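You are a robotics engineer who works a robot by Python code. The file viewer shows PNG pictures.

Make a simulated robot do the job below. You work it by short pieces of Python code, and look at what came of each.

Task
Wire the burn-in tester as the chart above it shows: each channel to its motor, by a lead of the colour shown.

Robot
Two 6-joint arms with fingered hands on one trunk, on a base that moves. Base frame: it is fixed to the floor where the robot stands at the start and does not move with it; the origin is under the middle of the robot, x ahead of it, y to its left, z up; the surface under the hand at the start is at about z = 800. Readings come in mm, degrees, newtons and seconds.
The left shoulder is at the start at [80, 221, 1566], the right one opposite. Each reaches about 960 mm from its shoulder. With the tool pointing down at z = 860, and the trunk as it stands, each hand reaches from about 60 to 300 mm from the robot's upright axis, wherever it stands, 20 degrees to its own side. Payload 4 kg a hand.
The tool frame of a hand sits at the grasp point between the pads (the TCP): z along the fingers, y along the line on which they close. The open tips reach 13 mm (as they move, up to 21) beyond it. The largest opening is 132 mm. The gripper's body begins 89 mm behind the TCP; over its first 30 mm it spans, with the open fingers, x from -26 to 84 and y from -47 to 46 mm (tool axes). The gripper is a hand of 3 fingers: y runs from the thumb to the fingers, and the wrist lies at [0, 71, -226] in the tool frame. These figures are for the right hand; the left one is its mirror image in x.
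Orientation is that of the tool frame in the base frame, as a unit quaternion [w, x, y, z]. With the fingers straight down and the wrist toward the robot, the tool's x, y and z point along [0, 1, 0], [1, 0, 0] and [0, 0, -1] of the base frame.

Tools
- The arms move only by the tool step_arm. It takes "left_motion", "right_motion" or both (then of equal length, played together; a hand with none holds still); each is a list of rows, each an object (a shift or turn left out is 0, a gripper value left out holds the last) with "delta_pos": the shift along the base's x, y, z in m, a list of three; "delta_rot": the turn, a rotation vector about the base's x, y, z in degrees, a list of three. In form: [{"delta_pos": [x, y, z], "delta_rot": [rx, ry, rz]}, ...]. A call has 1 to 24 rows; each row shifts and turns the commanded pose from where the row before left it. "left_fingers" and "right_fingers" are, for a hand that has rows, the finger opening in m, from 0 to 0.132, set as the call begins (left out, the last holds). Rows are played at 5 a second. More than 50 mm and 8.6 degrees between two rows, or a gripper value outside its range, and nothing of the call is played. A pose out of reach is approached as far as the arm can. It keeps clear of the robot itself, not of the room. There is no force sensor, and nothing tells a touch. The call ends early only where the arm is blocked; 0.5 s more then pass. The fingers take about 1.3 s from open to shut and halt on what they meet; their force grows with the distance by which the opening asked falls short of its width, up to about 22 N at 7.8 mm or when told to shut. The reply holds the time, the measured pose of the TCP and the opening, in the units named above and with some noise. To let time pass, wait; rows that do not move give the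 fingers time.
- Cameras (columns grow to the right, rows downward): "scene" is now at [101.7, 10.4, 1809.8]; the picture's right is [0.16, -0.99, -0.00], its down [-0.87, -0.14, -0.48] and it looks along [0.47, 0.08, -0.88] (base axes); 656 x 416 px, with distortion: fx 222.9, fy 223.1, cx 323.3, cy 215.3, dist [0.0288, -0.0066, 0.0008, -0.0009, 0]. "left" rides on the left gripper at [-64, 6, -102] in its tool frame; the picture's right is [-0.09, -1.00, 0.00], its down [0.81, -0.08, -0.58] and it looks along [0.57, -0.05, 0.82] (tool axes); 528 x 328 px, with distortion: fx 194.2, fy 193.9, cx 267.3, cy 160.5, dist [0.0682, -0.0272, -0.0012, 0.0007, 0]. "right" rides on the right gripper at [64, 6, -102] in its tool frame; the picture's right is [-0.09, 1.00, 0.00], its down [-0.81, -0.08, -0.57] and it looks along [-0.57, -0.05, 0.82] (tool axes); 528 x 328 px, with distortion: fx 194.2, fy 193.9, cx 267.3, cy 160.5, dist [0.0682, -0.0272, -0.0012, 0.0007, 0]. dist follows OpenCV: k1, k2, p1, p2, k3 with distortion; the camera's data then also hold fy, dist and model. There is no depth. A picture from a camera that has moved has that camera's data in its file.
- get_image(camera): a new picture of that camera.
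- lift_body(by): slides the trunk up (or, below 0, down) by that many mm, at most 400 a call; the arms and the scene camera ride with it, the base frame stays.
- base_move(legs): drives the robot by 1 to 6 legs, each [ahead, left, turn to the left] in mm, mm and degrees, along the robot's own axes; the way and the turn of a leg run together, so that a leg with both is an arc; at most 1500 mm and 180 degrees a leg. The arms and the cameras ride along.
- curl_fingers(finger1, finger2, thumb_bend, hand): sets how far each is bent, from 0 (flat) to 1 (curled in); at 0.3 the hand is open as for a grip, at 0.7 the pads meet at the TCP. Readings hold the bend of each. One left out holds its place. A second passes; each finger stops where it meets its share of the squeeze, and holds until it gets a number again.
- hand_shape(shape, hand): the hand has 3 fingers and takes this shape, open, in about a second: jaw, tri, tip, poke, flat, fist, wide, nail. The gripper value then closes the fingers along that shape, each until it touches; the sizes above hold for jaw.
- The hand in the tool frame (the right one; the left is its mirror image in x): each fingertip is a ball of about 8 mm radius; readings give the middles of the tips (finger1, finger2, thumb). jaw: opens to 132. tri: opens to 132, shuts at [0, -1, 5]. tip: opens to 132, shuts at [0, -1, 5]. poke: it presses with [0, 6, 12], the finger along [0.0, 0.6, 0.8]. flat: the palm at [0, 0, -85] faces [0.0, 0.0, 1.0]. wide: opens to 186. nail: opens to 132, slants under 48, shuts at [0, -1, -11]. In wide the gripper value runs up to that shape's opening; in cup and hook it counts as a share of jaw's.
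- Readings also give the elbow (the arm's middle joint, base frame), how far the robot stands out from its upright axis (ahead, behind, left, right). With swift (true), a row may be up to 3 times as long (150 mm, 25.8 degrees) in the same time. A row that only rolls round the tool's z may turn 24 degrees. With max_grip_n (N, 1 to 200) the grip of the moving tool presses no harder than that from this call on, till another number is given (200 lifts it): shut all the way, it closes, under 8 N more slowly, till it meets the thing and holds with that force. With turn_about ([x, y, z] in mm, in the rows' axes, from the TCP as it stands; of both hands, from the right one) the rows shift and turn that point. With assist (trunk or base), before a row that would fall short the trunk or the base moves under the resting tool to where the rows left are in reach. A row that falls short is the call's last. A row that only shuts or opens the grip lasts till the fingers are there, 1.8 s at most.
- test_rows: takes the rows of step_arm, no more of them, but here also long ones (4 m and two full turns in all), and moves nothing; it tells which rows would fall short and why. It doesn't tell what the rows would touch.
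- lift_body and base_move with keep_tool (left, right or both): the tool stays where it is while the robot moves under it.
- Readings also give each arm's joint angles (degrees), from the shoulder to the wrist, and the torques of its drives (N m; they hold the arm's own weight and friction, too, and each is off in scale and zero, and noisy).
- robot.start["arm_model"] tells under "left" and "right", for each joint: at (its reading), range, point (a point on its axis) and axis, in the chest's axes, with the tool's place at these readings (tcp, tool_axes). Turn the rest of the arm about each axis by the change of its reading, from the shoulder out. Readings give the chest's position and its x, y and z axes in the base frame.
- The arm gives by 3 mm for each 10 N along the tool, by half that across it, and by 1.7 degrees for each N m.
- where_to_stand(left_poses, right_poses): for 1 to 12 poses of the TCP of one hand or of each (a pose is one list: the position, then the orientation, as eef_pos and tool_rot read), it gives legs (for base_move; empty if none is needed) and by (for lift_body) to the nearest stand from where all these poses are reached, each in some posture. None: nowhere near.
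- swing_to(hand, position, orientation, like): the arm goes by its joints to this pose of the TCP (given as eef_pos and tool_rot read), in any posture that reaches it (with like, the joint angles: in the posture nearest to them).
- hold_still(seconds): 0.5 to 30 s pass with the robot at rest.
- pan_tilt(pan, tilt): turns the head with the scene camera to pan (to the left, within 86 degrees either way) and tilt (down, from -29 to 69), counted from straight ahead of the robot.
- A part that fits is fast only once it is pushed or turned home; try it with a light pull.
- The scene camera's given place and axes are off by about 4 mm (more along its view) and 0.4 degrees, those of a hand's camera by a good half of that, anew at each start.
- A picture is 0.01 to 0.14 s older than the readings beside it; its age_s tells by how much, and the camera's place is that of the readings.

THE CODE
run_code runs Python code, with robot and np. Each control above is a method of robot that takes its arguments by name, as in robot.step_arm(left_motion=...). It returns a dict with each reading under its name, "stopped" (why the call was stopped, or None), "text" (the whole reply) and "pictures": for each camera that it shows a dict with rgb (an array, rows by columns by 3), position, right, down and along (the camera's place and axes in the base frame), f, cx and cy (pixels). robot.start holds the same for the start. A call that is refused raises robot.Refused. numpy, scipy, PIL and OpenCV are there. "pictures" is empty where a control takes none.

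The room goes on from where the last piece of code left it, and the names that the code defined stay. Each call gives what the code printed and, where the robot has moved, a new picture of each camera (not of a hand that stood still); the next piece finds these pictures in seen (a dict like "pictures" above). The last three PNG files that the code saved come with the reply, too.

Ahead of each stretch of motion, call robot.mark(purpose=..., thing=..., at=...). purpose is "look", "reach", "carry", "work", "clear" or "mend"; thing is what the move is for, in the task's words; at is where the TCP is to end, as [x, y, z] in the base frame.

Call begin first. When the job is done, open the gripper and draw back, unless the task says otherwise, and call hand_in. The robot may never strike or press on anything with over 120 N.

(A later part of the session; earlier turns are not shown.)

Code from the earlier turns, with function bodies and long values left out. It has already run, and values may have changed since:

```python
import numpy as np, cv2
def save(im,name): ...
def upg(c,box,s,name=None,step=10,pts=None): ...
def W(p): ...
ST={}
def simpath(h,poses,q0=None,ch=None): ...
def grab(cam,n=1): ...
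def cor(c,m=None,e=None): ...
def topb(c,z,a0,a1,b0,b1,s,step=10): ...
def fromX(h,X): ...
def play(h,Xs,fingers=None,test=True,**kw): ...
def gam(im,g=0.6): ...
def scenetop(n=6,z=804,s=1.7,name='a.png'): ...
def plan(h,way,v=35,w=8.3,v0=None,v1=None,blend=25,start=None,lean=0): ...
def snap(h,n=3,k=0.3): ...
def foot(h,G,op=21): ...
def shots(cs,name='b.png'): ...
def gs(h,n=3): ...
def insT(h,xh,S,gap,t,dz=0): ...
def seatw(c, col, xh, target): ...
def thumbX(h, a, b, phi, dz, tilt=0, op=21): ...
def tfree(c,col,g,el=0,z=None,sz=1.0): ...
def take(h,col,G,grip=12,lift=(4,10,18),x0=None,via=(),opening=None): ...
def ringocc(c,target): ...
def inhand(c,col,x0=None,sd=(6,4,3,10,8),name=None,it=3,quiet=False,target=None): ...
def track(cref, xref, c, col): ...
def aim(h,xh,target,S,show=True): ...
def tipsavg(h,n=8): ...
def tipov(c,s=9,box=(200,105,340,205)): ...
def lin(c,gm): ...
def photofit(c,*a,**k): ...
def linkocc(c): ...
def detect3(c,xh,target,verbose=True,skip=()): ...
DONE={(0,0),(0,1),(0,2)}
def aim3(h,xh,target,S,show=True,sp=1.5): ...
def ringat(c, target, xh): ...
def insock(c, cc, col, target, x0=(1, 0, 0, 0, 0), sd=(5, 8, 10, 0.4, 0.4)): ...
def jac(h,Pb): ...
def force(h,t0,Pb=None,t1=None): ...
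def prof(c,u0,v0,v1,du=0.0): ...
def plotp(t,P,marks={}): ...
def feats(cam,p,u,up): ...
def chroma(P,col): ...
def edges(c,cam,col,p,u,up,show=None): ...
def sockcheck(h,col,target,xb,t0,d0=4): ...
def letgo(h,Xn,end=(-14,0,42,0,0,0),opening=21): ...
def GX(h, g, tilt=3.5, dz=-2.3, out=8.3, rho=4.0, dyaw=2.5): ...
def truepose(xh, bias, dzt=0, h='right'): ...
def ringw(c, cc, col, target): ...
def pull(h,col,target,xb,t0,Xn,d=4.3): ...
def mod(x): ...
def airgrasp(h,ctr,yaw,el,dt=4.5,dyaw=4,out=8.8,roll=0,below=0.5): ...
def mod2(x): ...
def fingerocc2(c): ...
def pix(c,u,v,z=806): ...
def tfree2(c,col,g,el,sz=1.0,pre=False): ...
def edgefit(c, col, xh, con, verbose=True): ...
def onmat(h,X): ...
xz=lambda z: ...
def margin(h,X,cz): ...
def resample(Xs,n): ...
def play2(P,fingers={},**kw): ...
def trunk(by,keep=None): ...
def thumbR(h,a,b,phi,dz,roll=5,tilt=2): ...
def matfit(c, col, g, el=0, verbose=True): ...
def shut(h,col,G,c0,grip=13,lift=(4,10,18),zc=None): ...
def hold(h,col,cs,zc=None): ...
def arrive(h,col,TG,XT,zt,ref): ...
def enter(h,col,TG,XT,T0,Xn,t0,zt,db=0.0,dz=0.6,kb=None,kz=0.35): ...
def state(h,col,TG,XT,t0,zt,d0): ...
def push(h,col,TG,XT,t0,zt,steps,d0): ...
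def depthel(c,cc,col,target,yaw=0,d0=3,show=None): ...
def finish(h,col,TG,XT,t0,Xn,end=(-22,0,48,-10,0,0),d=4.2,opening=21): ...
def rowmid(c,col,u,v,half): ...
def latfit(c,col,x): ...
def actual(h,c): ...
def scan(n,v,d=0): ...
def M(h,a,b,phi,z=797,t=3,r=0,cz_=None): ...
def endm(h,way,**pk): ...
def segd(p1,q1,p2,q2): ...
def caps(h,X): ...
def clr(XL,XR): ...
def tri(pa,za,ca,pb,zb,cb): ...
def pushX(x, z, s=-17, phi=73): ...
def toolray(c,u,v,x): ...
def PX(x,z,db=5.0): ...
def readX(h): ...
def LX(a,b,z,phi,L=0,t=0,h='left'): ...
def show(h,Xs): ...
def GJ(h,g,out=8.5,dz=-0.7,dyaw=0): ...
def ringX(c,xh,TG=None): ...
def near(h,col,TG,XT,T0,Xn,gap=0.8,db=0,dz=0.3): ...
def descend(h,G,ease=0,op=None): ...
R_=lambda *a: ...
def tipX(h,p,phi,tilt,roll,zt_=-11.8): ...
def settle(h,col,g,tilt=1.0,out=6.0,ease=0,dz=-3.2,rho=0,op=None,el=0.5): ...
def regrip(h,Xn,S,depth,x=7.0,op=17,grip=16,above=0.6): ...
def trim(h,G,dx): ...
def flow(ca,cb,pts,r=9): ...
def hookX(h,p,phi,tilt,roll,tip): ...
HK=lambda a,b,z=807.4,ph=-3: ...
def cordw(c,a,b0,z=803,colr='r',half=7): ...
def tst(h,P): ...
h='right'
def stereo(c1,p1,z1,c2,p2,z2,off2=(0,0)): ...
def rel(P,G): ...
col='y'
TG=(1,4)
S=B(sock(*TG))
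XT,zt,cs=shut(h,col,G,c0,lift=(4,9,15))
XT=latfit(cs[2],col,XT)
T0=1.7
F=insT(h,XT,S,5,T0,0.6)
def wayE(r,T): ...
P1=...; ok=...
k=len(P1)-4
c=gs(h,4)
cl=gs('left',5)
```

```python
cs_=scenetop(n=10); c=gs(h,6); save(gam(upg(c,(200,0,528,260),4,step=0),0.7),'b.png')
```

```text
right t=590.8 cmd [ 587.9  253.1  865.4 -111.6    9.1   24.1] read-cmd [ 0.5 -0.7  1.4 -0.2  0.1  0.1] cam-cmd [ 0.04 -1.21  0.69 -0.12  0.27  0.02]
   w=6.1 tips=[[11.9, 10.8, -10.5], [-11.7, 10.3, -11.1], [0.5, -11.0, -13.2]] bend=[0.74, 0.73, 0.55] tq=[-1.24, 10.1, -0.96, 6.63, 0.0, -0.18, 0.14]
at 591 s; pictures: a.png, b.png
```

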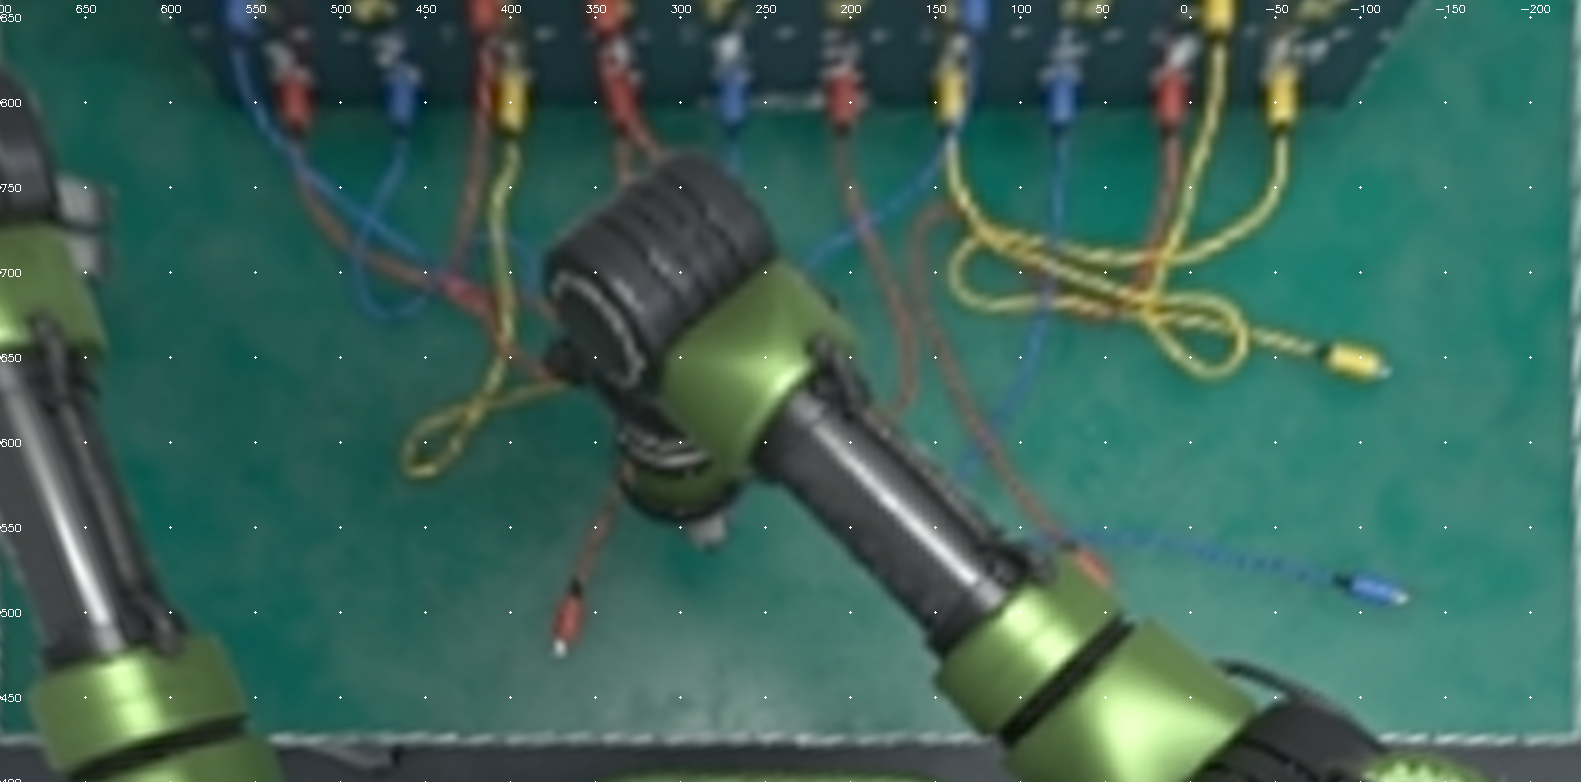

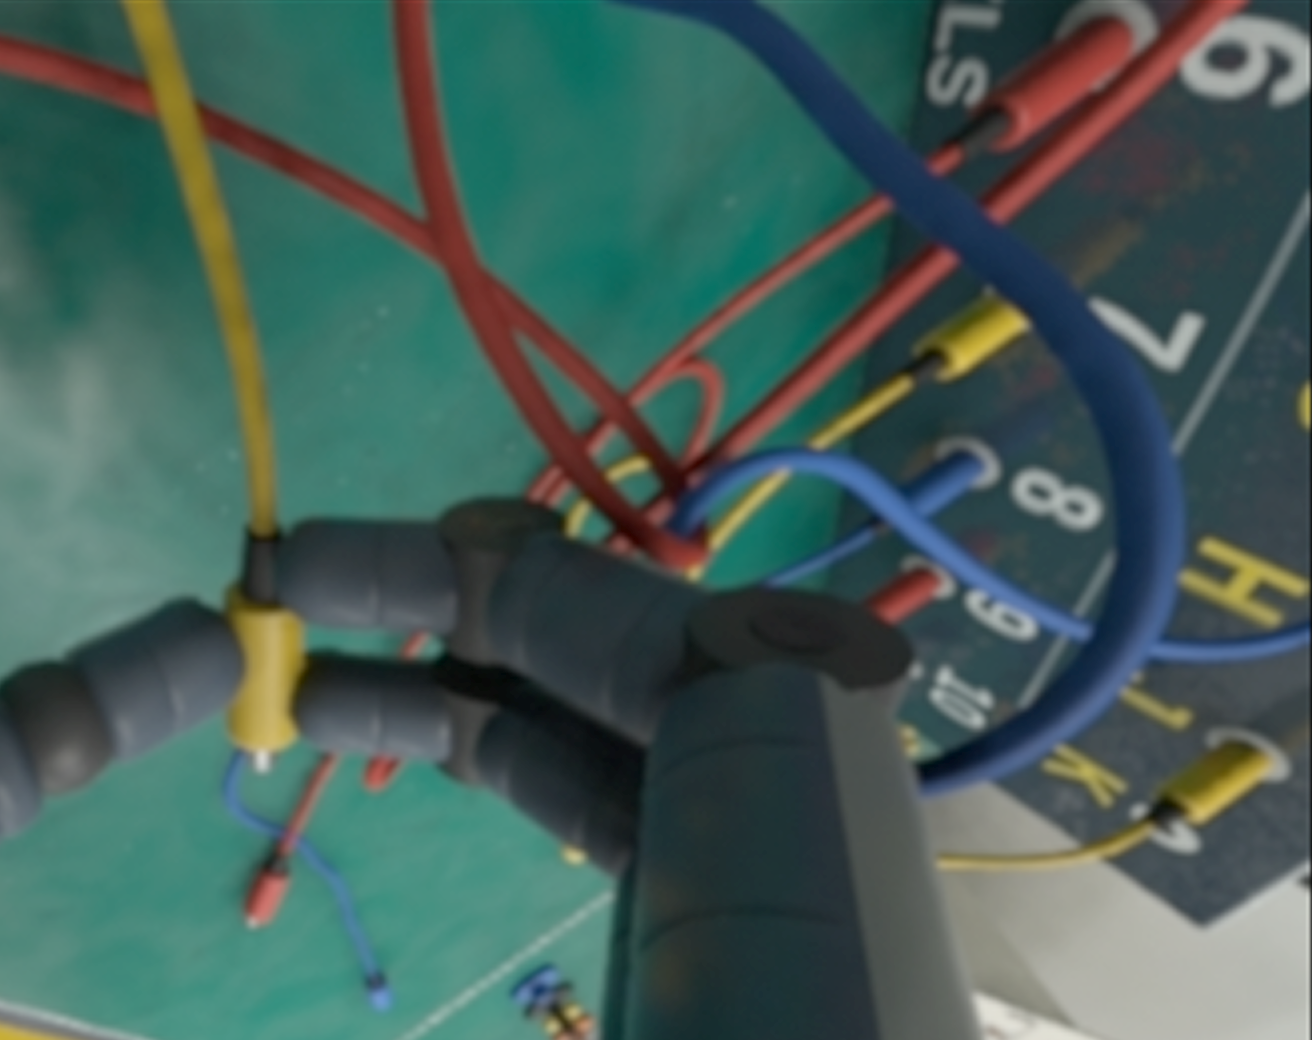

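```python
for r in (38,42,46):
    P=plan(h,[[596,240,925,-100,10,r],[650,238,952,-68,14,r+4],[712,256,948,-28,15,r*0.55],F+[-24,-3,2,-8,6,3],F],v=22,v0=8,v1=5,blend=16)
    ok=show(h,P); m_=min(simpath(h,[fromX(h,x) for x in P])[:,6])
    if ok and m_>3.5: break
assert ok
play(h,P)
c,Xn,xe,t0=arrive(h,col,TG,XT,zt,cs[2])
```

```text
19 rows, margins [14, 13, 12, 11, 10, 10, 11, 12, 10, 8, 6, 4, 4, 3, 3, 4, 6, 8, 10, 11] err 0.0
20 rows, margins [14, 13, 13, 13, 13, 14, 15, 16, 16, 13, 10, 8, 6, 5, 5, 4, 5, 6, 8, 10, 11] err 0.0
right t=595.2 cmd [762.5 273.9 925.9   5.6   1.7   0. ] read-cmd [ 0.2 -0.   0.4 -0.   0.2 -0.1] cam-cmd [ 1.03  0.25 -0.19 -0.03  0.14 -0.2 ]
   w=6.1 tips=[[11.9, 10.8, -10.5], [-11.7, 10.3, -11.1], [0.4, -10.4, -13.9]] bend=[0.74, 0.74, 0.56] tq=[-0.53, 18.23, -0.89, 6.28, -0.53, -0.05, 0.03]
rings [(1, 5)] actual-cmd [ 0.73  0.35 -0.51 -0.03  0.13 -0.2 ] tip [-4.3   0.36  0.16] [0.09 2.17]
edgefit [ 5.32 -0.72 -8.36 -5.48 -0.49] tip z -8.5 [ 0.02 -0.06  0.   -0.  ]
at 595 s; pictures: scene, right, b.png, a.png
```

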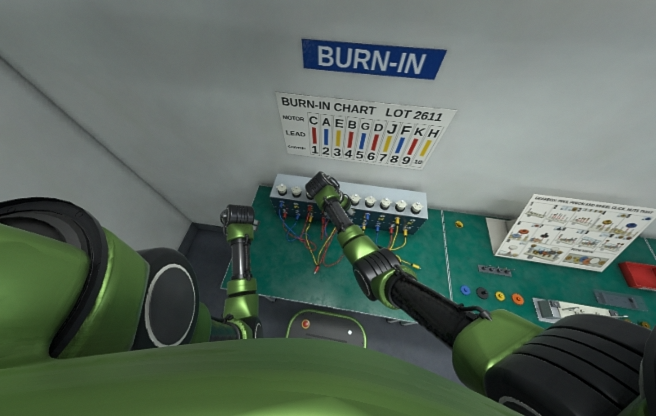

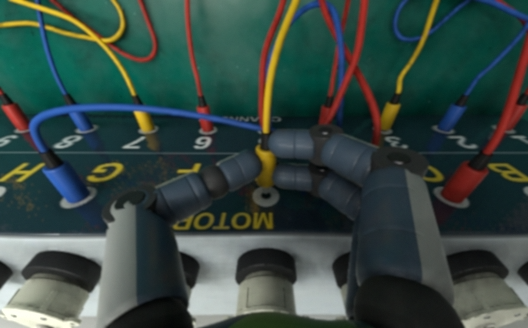

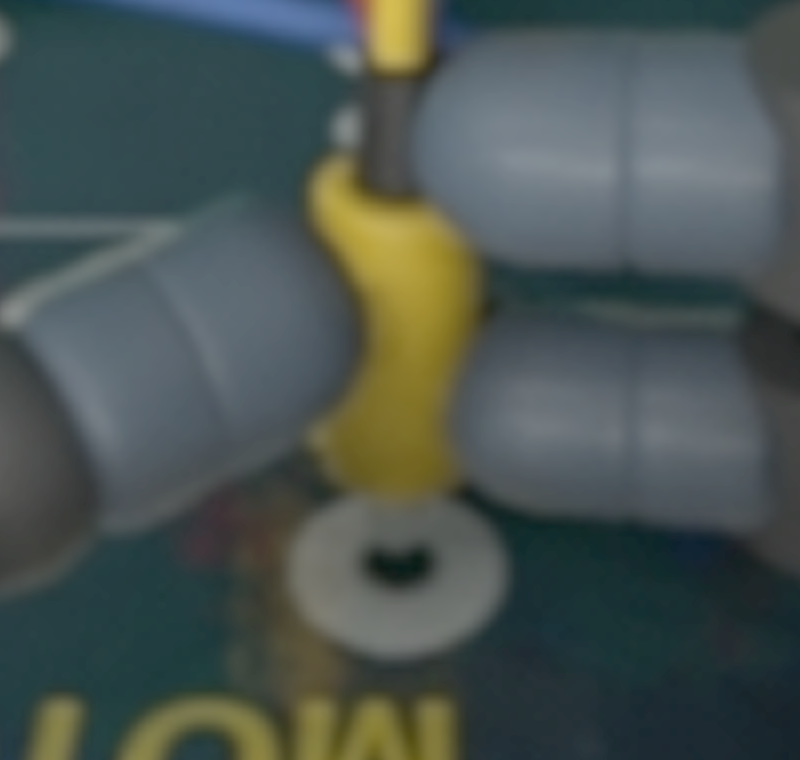

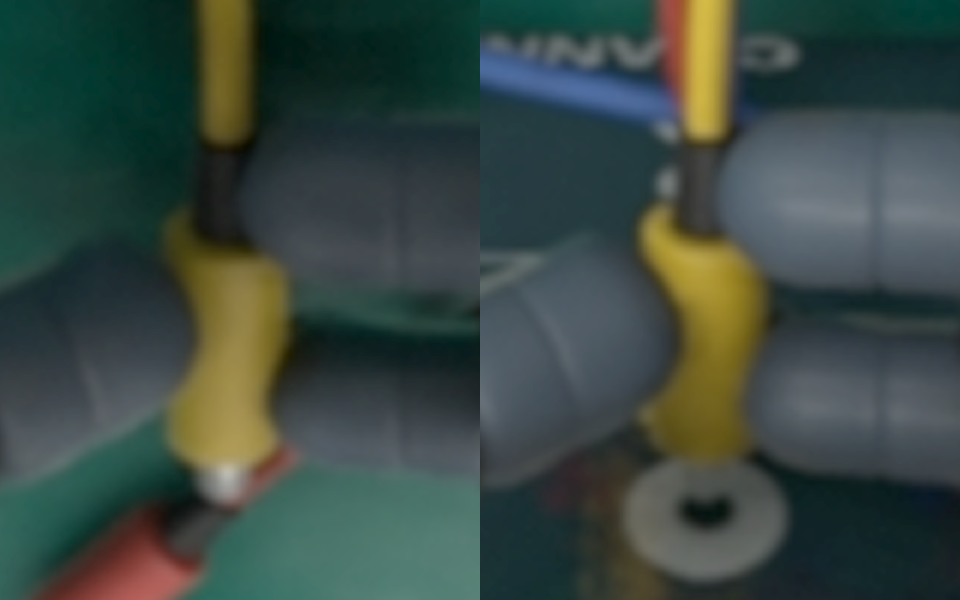

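```python
XT=np.array(XT,float); XT[0]=5.45
c,Xn=near(h,col,TG,XT,T0,Xn,gap=1,db=0.1,dz=0.6)
import inspect
```

```text
right t=596.1 cmd [766.8 274.1 925.9   5.6   1.7   0. ] read-cmd [-1.4 -0.6  0.2 -0.   0.2 -0.1] cam-cmd [-1.06 -0.15  0.21  0.02  0.06 -0.19]
   w=6.1 tips=[[11.9, 10.8, -10.5], [-11.7, 10.3, -11.1], [0.4, -10.4, -13.9]] bend=[0.74, 0.74, 0.56] tq=[-0.58, 18.33, -0.91, 6.04, -0.43, -0.06, 0.09]
rings [(1, 5)] actual-cmd [-1.13  0.27  0.13  0.03  0.06 -0.18] tip [-2.14  0.41  0.77] [0.15 2.1 ]
at 596 s; pictures: scene, right, b.png
```

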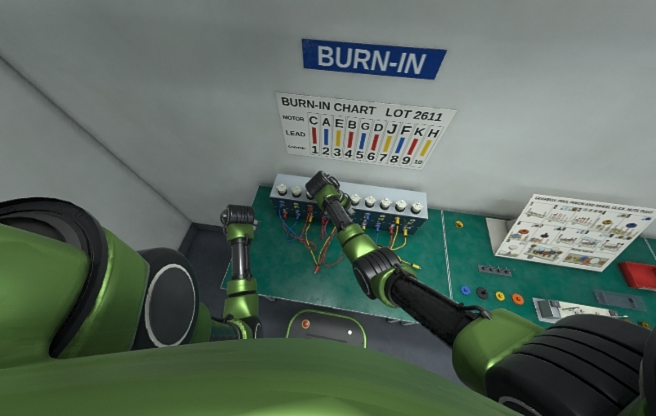

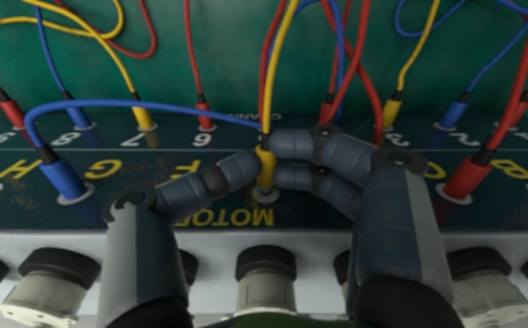

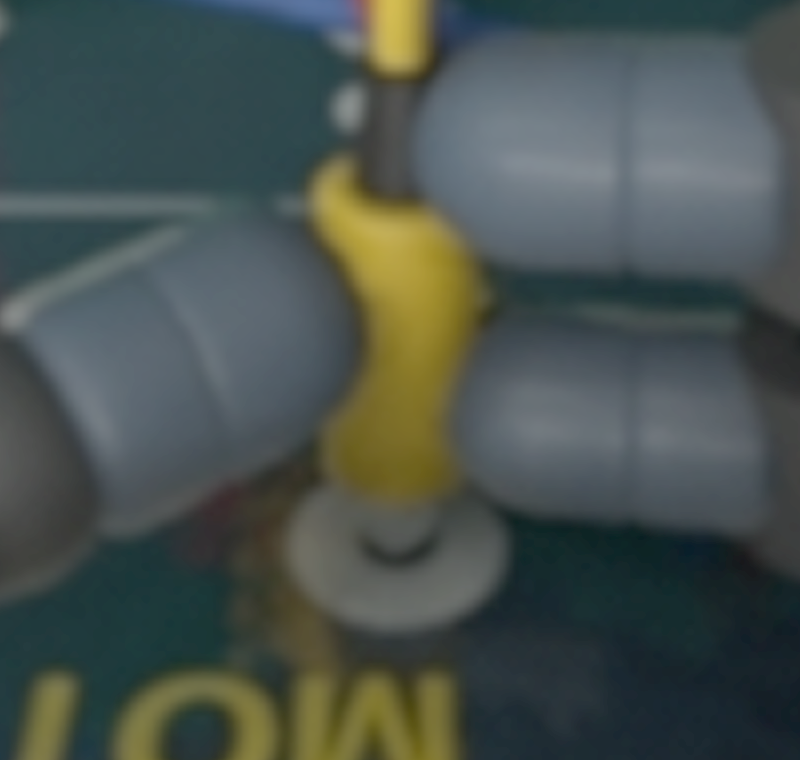

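```python
c,Xn,x=push(h,col,TG,XT,t0,zt,[(2,-0.1,0),(4.2,-0.2,0)],2)
```

```text
right t=597.0 cmd [771.  273.9 925.9   5.6   1.7   0. ] read-cmd [-1.4 -0.3  1.3  0.2  0.1 -0.3] cam-cmd [-1.68 -1.07  0.57  0.17  0.03 -0.2 ]
   w=5.5 tips=[[11.9, 10.8, -10.5], [-11.7, 10.3, -11.1], [0.3, -10.7, -12.8]] bend=[0.73, 0.73, 0.56] tq=[0.79, 20.79, -0.87, 7.23, -1.18, 0.57, 0.51]
rings [(1, 5)] actual [769.2 274.  926.4   5.8   1.7  -0.2] -cmd [-1.8  0.1  0.4  0.2  0.  -0.2]
force by hand [ 4.2 -0.6  0.7] resid [ 0.02 -0.35  0.15 -0.05  0.06 -0.09]
edges: depth 1.2 el 1.4 resid [ 0.02 -0.04  0.  ] front only 0.9
tip [1.37 0.15 1.06] [0.3  2.07]
edgefit [ 4.74 -0.72 -8.23 -5.48  1.03] tip z -7.9 [ 0.01 -0.03  0.   -0.  ]
at 597 s; pictures: scene, b.png
```

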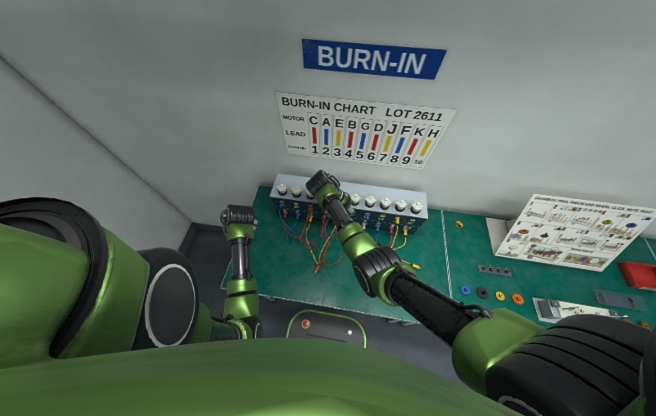

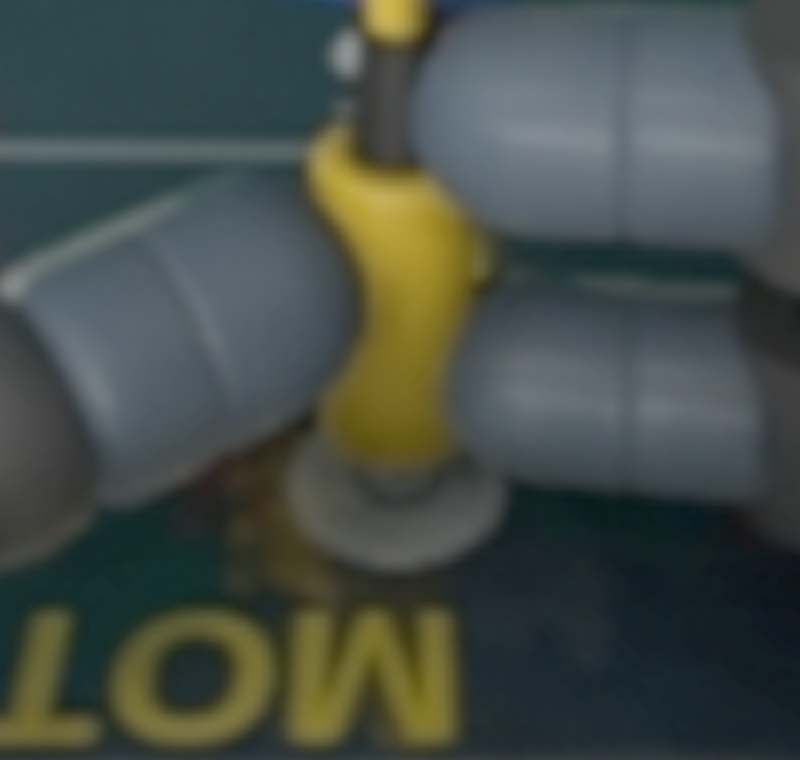

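```python
c,Xn,x=push(h,col,TG,XT,t0,zt,[(2.2,0,-0.2),(4.5,0,-0.4)],4)
```

```text
right t=597.8 cmd [775.5 273.9 925.5   5.6   1.7   0. ] read-cmd [-4.   0.4  0.9  0.2  0.1 -0.3] cam-cmd [-2.87  0.52 -0.13  0.15  0.12 -0.16]
   w=5.6 tips=[[11.9, 10.8, -10.5], [-11.7, 10.3, -11.1], [-0.5, -10.9, -13.6]] bend=[0.73, 0.73, 0.56] tq=[1.96, 22.11, -0.79, 7.61, -1.59, 1.21, 0.85]
rings [(1, 5)] actual [772.  274.1 924.8   5.7   1.8  -0.2] -cmd [-3.5  0.2 -0.8  0.1  0.1 -0.2]
force by hand [ 8.  -0.8 -0.5] resid [-0.08 -0.61  0.21 -0.09  0.08 -0.12]
edges: depth 2.5 el 0.9 resid [ 0.01 -0.03  0.  ] front only 2.3
tip [ 4.15  0.21 -0.51] [0.26 2.14]
edgefit [ 4.68 -0.72 -8.34 -5.48 -0.28] tip z -8.4 [ 0.02 -0.07  0.01 -0.  ]
at 598 s; pictures: scene, b.png
```

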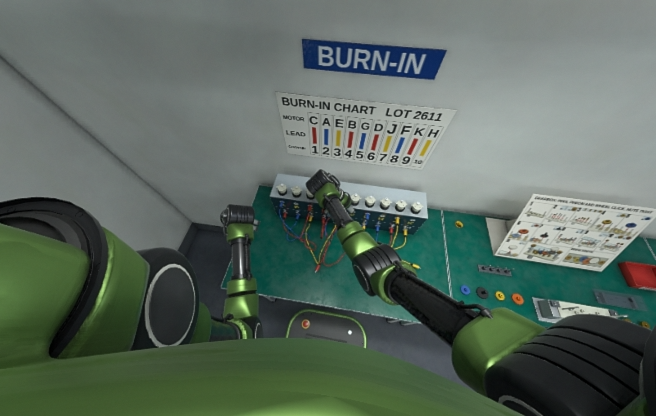

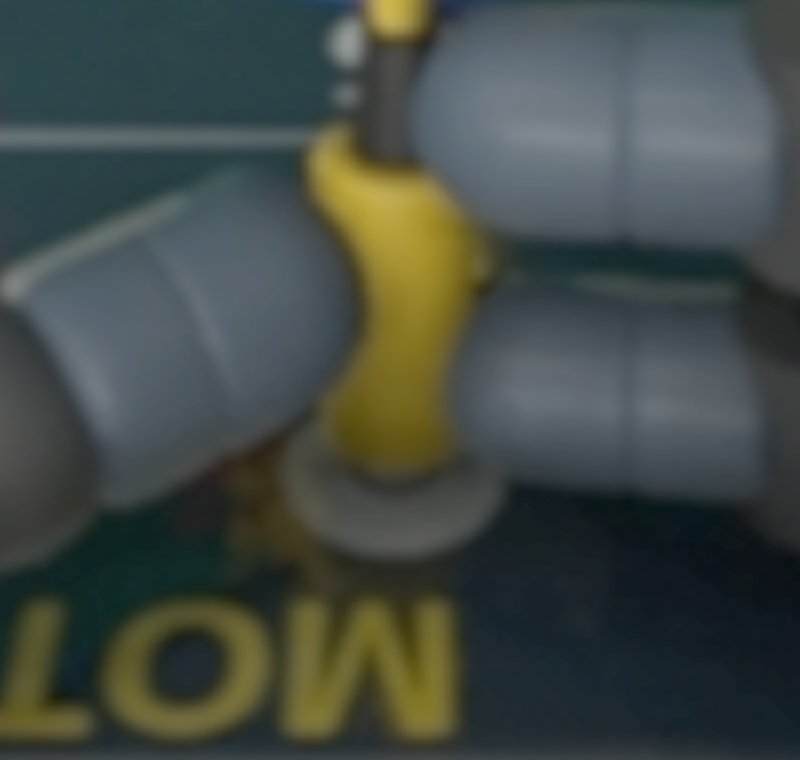

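```python
c,Xn,x=push(h,col,TG,XT,t0,zt,[(2.2,0,0.1),(4.4,0,0.2),(6.2,0,0.3)],7)
```

```text
right t=598.9 cmd [781.7 273.9 925.8   5.6   1.7   0. ] read-cmd [-4.8 -0.2  0.4  0.2  0.  -0.1] cam-cmd [-5.06 -1.17  0.65  0.22  0.08 -0.29]
   w=5.5 tips=[[11.9, 10.8, -10.5], [-11.7, 10.3, -11.1], [0.0, -9.1, -14.0]] bend=[0.73, 0.73, 0.56] tq=[3.16, 23.23, -0.92, 8.22, -2.01, 2.02, 1.26]
rings [(1, 5)] actual [775.5 274.2 925.5   5.8   1.8  -0.3] -cmd [-6.2  0.3 -0.4  0.2  0.1 -0.3]
force by hand [12.5 -0.8 -2.2] resid [-0.13 -0.49  0.13 -0.12  0.12 -0.18]
edges: depth 6.3 el 1.5 resid [ 0.04 -0.11  0.  ] front only 6.1
tip [7.72 0.35 0.18] [0.36 2.11]
edgefit [ 4.25 -0.72 -8.3  -5.48  0.12] tip z -8.3 [ 0.04 -0.13  0.01 -0.  ]
at 599 s; pictures: scene, right, b.png
```

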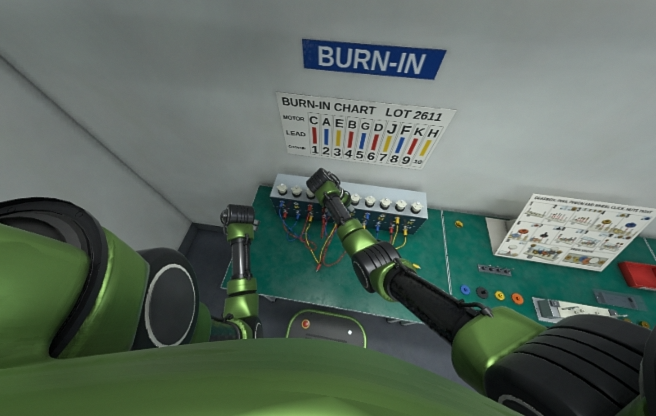

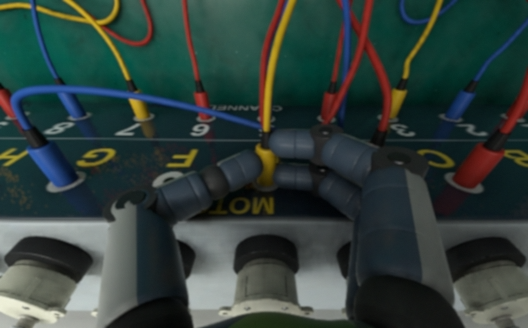

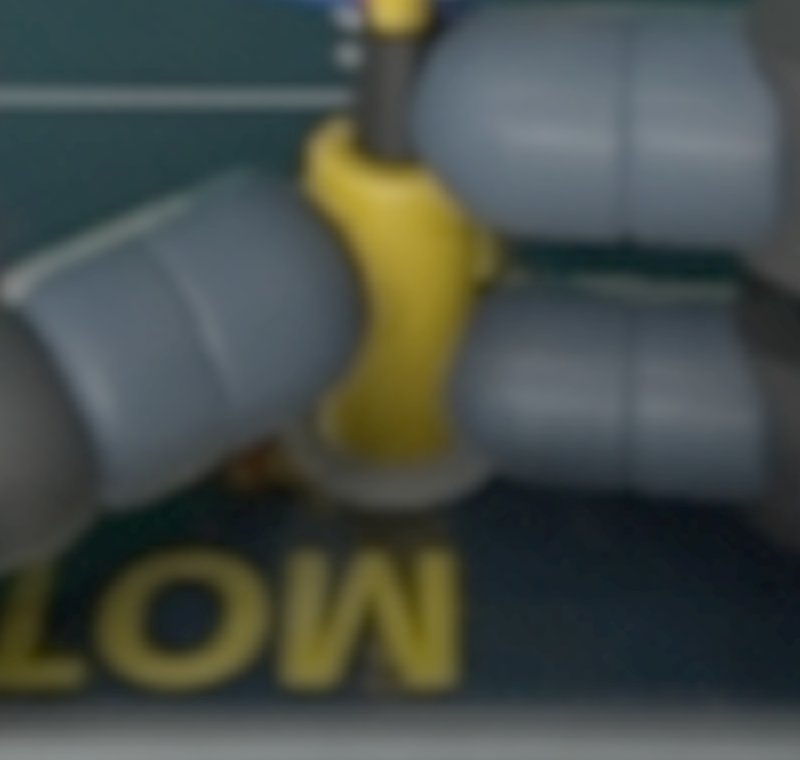

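```python
seatw(c,col,XT,TG)
c,Xn,x=push(h,col,TG,XT,t0,zt,[(1.2,0,0.1),(2.4,0,0.2)],7)
seatw(c,col,XT,TG)
```

```text
ring shows 4.39 mm
right t=599.5 cmd [784.1 273.9 926.    5.6   1.7   0. ] read-cmd [-6.9 -0.1  0.3  0.2  0.1 -0.3] cam-cmd [-7.12 -1.06  0.62  0.25  0.06 -0.32]
   w=5.5 tips=[[11.9, 10.8, -10.5], [-11.7, 10.3, -11.1], [0.0, -9.1, -14.0]] bend=[0.73, 0.73, 0.56] tq=[4.2, 25.17, -0.69, 8.93, -2.55, 2.81, 1.65]
rings [(1, 5)] actual [775.9 274.2 925.7   5.9   1.7  -0.3] -cmd [-8.2  0.4 -0.4  0.3  0.  -0.3]
force by hand [16.9 -0.9 -2.8] resid [-0.05 -0.67  0.26 -0.11  0.13 -0.18]
edges: depth 6.2 el 0.3 resid [ 0.04 -0.13  0.01] front only 6.2
tip [8.09 0.42 0.38] [0.38 2.09]
edgefit [ 3.96 -0.72 -8.25 -5.48  0.9 ] tip z -7.9 [ 0.03 -0.11  0.01 -0.  ]
ring shows 4.38 mm
at 600 s; pictures: scene, b.png
```

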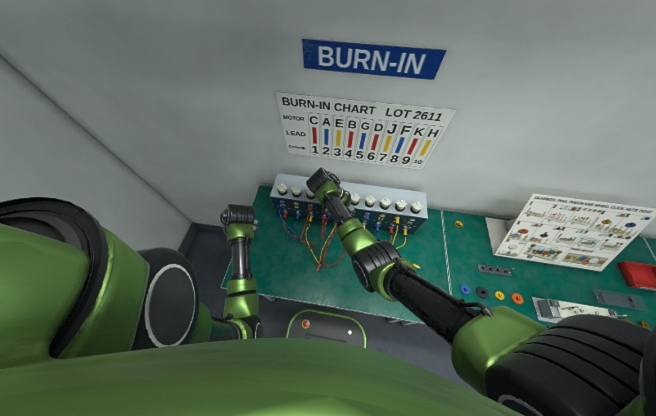

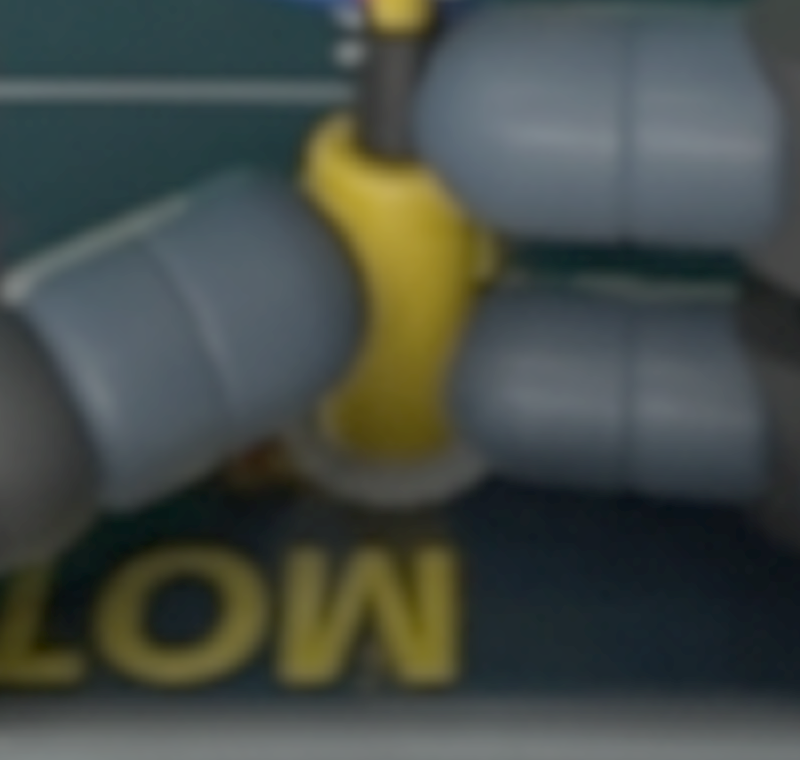

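```python
c,Xn2,x=pull(h,col,TG,XT,t0,Xn,d=3.4)
seatw(c,col,XT,TG)
```

```text
right t=600.4 cmd [772.5 274.2 924.9   5.6   1.7   0. ] read-cmd [ 2.9 -0.2  1.  -0.1  0.3 -0.1] cam-cmd [ 2.49 -0.18  1.57  0.07  0.24 -0.08]
   w=5.5 tips=[[11.9, 10.8, -10.5], [-11.7, 10.3, -11.1], [0.0, -9.1, -14.0]] bend=[0.73, 0.73, 0.56] tq=[-1.79, 16.02, -0.82, 5.67, 0.1, -0.67, -0.15]
rings [(1, 5)] actual [774.6 274.4 926.1   5.7   1.9  -0.1] -cmd [ 2.1  0.2  1.2  0.1  0.2 -0.1]
force by hand [-3.4  0.6 -0.3] resid [ 0.11  0.59 -0.18 -0.06  0.08 -0.13]
edges: depth 7.1 el 2.6 resid [ 0.02 -0.07  0.  ] front only 6.8
ring shows 4.91 mm
at 601 s; pictures: scene, b.png
```

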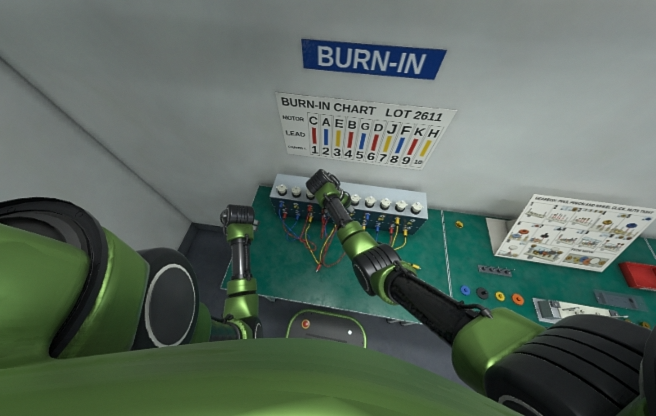

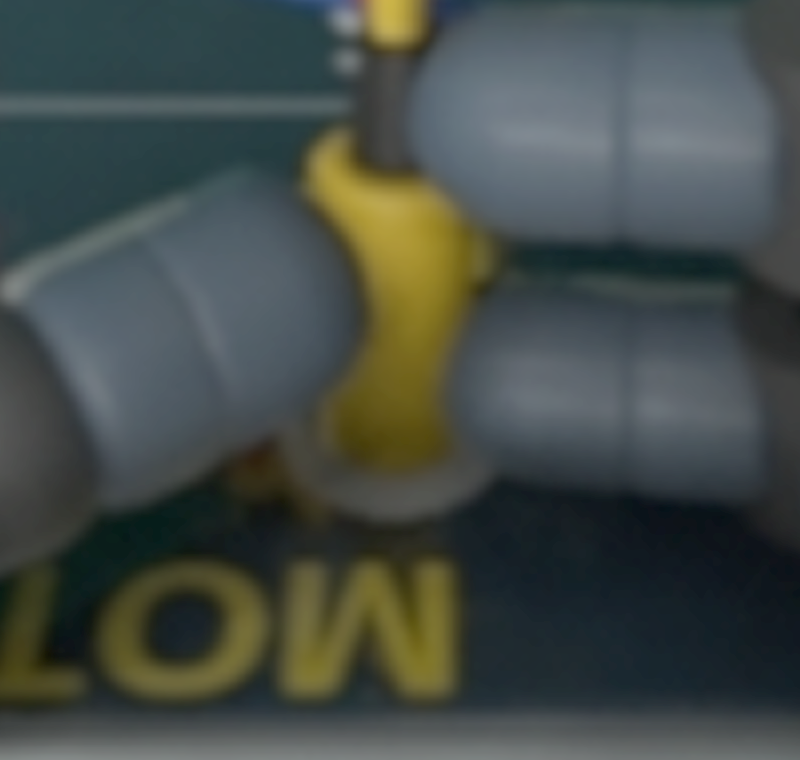

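```python
DONE.add(TG); letgo(h,Xn2,(-40,0,44,0,6,0),21)
c=snap(h,5); cE=c
save(gam(upg(c,(0,0,528,328),2.5,step=0),0.75),'a.png')
```

```text
right t=602.3 cmd [734.1 274.2 970.1   5.6   7.7   0. ] read-cmd [-0.2 -0.4  0.4 -0.1 -0.3  0.2] cam-cmd [ 0.62 -0.86  0.19 -0.04 -0.46  0.12]
   w=21.1 tips=[[12.1, 18.3, -11.6], [-12.2, 17.9, -11.3], [-0.2, -19.9, -11.8]] bend=[0.69, 0.69, 0.48] tq=[-0.69, 16.0, -1.08, 6.19, -0.44, -0.14, 0.05]
at 602 s; pictures: scene, right, a.png
```

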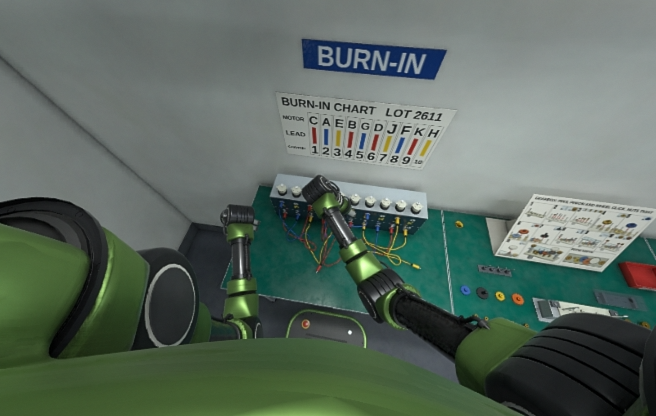

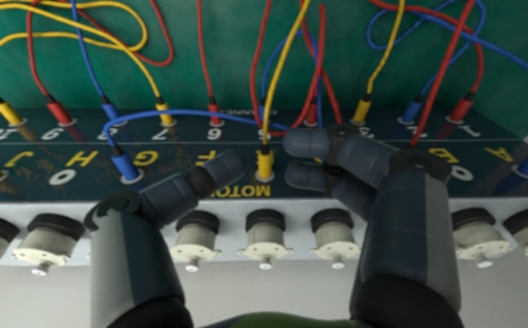

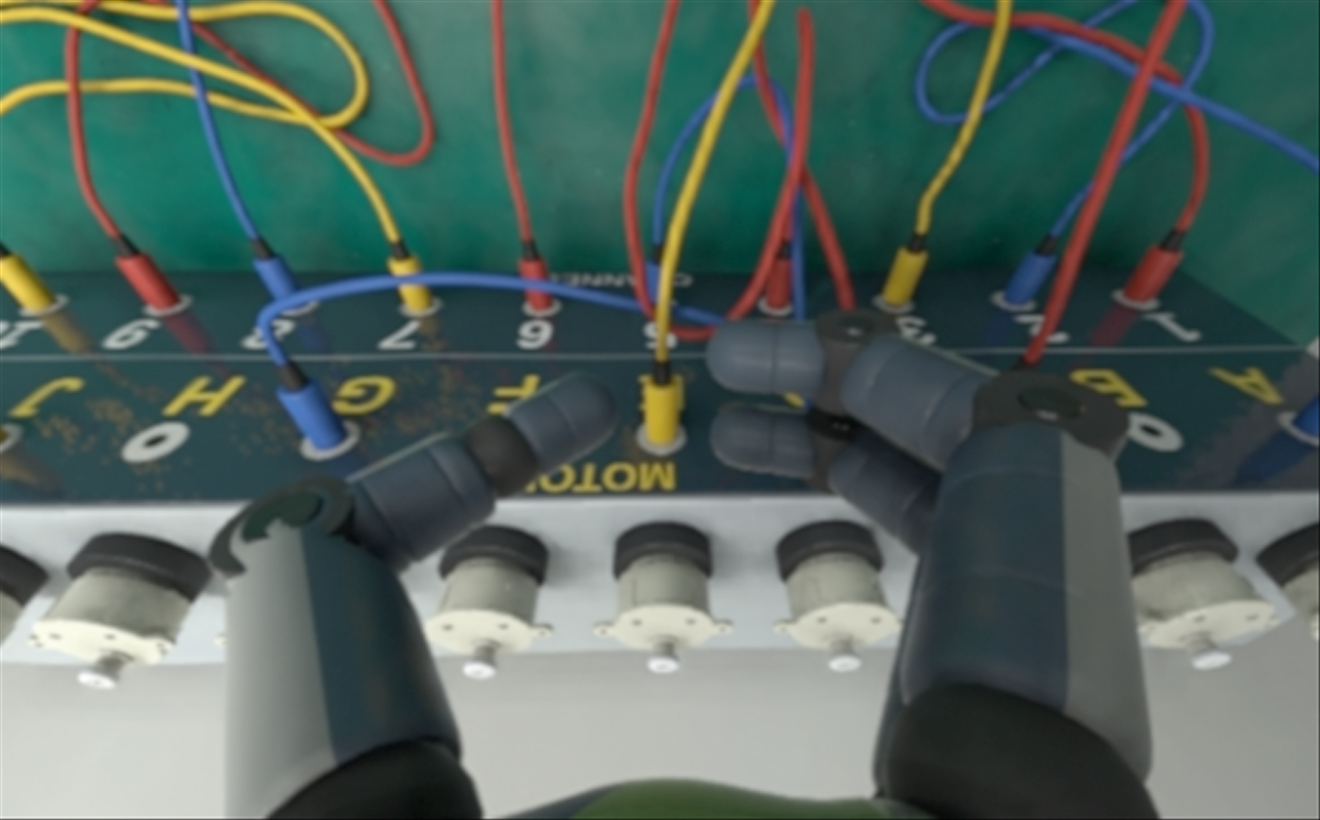

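```python
cs_=grab('scene',10)
save(gam(upg(cs_,(260,170,440,300),7,step=0),0.75),'a.png')
cl=grab('left',5)
save(gam(upg(cl,(0,0,528,328),2.5,step=0),0.75),'b.png')
save(gam(upg(cE,(220,0,400,160),7,step=0),0.75),'c.png')
```

```text
at 602 s; pictures: a.png, b.png, c.png
```

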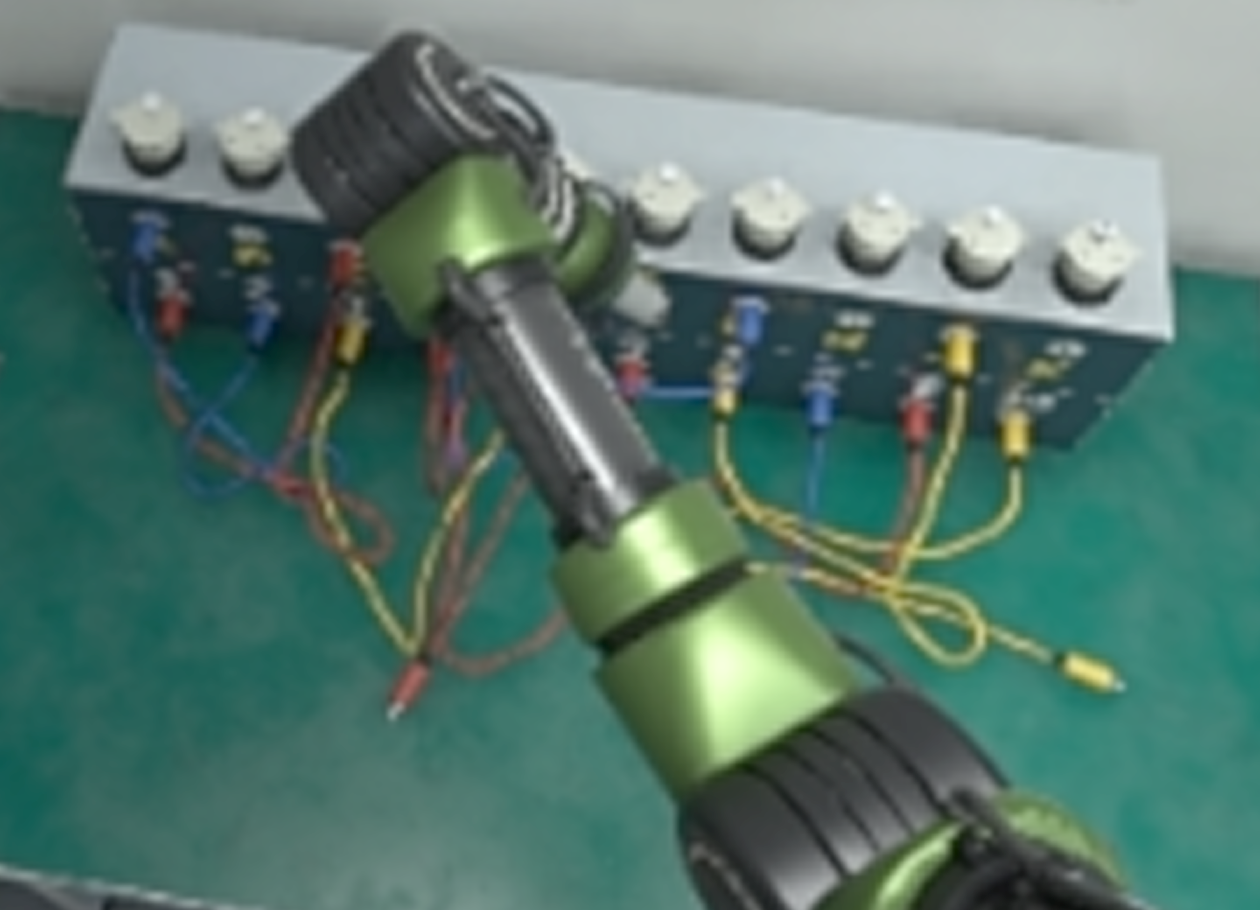

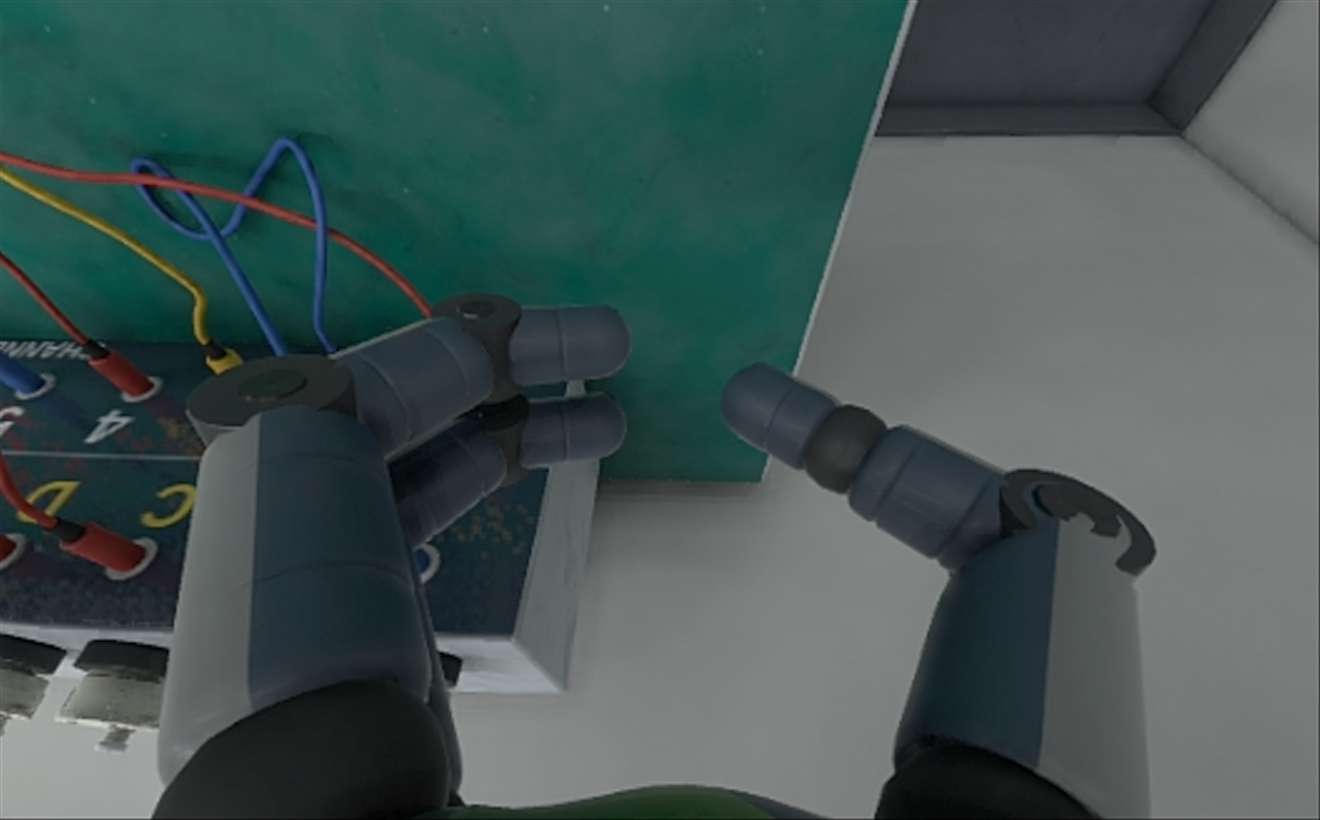

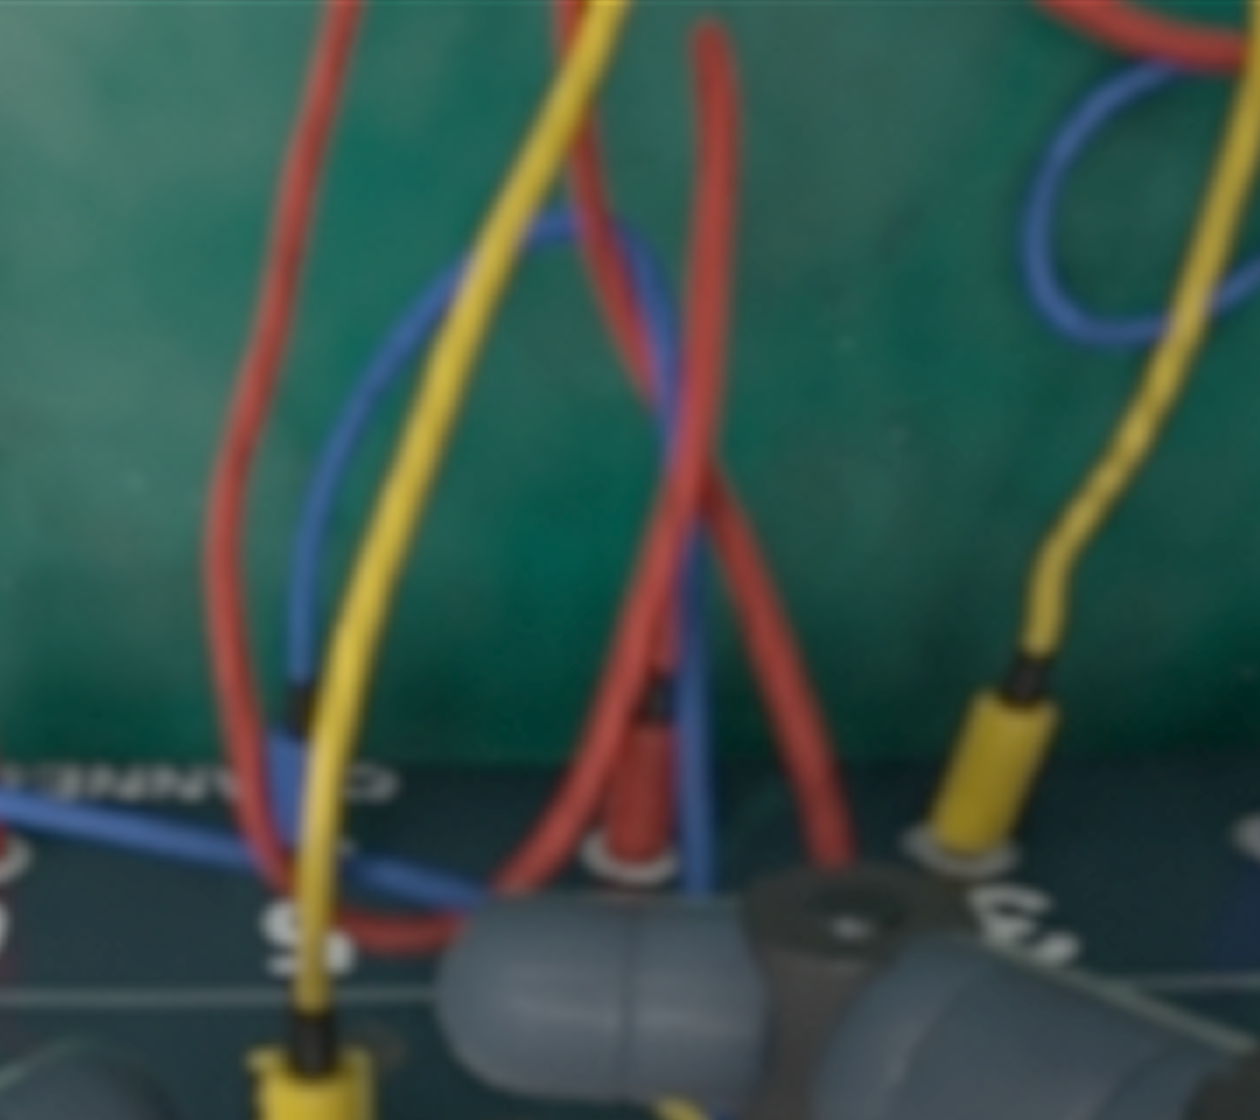

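```python
h='right'
P=plan(h,[[660,250,972,0,10,0]],v=30)
if show(h,P):
    robot.mark(purpose='clear',thing='yellow plug in motor E',at=W(P[-1][:3]).round().tolist())
    play(h,P)
    cF=snap(h,6)
    save(gam(upg(cF,(0,0,528,328),2.5,step=0),0.75),'a.png')
    save(gam(upg(cF,(200,40,380,220),6,step=0),0.75),'b.png')
```

```text
4 rows, margins [3, 1, 0, 0, 0] err 30.8
at 602 s; pictures: none, as the robot has not moved
```

```python
print(ST['right_joint angles'] if 'right_joint angles' in ST else [k for k in ST])
for X in ([660,250,965,0,16,0],[660,250,965,0,16,8],[660,250,965,0,20,10],[665,245,962,-5,18,12],R_(660,250,965,0,22,0)):
    P=plan(h,[X],v=30); print(np.round(X,1)); show(h,P)
```

```text
[-38.5, 20.6, 0.0, 78.4, -39.7, -112.3, -65.5]
[660 250 965   0  16   0]
4 rows, margins [3, 2, 1, 0, 0] err 7.5
[660 250 965   0  16   8]
4 rows, margins [3, 3, 2, 2, 3] err 0.0
[660 250 965   0  20  10]
4 rows, margins [3, 3, 4, 5, 6] err 0.0
[665 245 962  -5  18  12]
4 rows, margins [3, 3, 3, 3, 4] err 0.0
[660.  250.  965.    0.   18.7  11.5]
4 rows, margins [3, 3, 4, 5, 6] err 0.0
at 602 s; pictures: none, as the robot has not moved
```

```python
P=plan(h,[[660,250,965,0,19,11]],v=30)
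if show(h,P):
    robot.mark(purpose='clear',thing='yellow plug in motor E',at=W(P[-1][:3]).round().tolist())
    play(h,P)
    cF=snap(h,6)
    save(gam(upg(cF,(0,0,528,328),2.5,step=0),0.75),'a.png')
    save(gam(upg(cF,(200,60,380,240),6,step=0),0.75),'b.png')
```

```text
4 rows, margins [3, 3, 4, 5, 6] err 0.0
right t=603.8 cmd [660. 250. 965.   0.  19.  11.] read-cmd [ 0.6 -1.3  0.9 -0.1  0.3  0. ] cam-cmd [ 1.18 -0.95  0.94 -0.04  0.25 -0.02]
   w=21.1 tips=[[12.1, 18.3, -11.6], [-12.2, 17.9, -11.3], [-0.2, -19.9, -11.8]] bend=[0.69, 0.69, 0.48] tq=[-0.63, 8.94, -0.94, 6.76, -0.3, -0.03, 0.09]
at 604 s; pictures: scene, right, a.png, b.png
```

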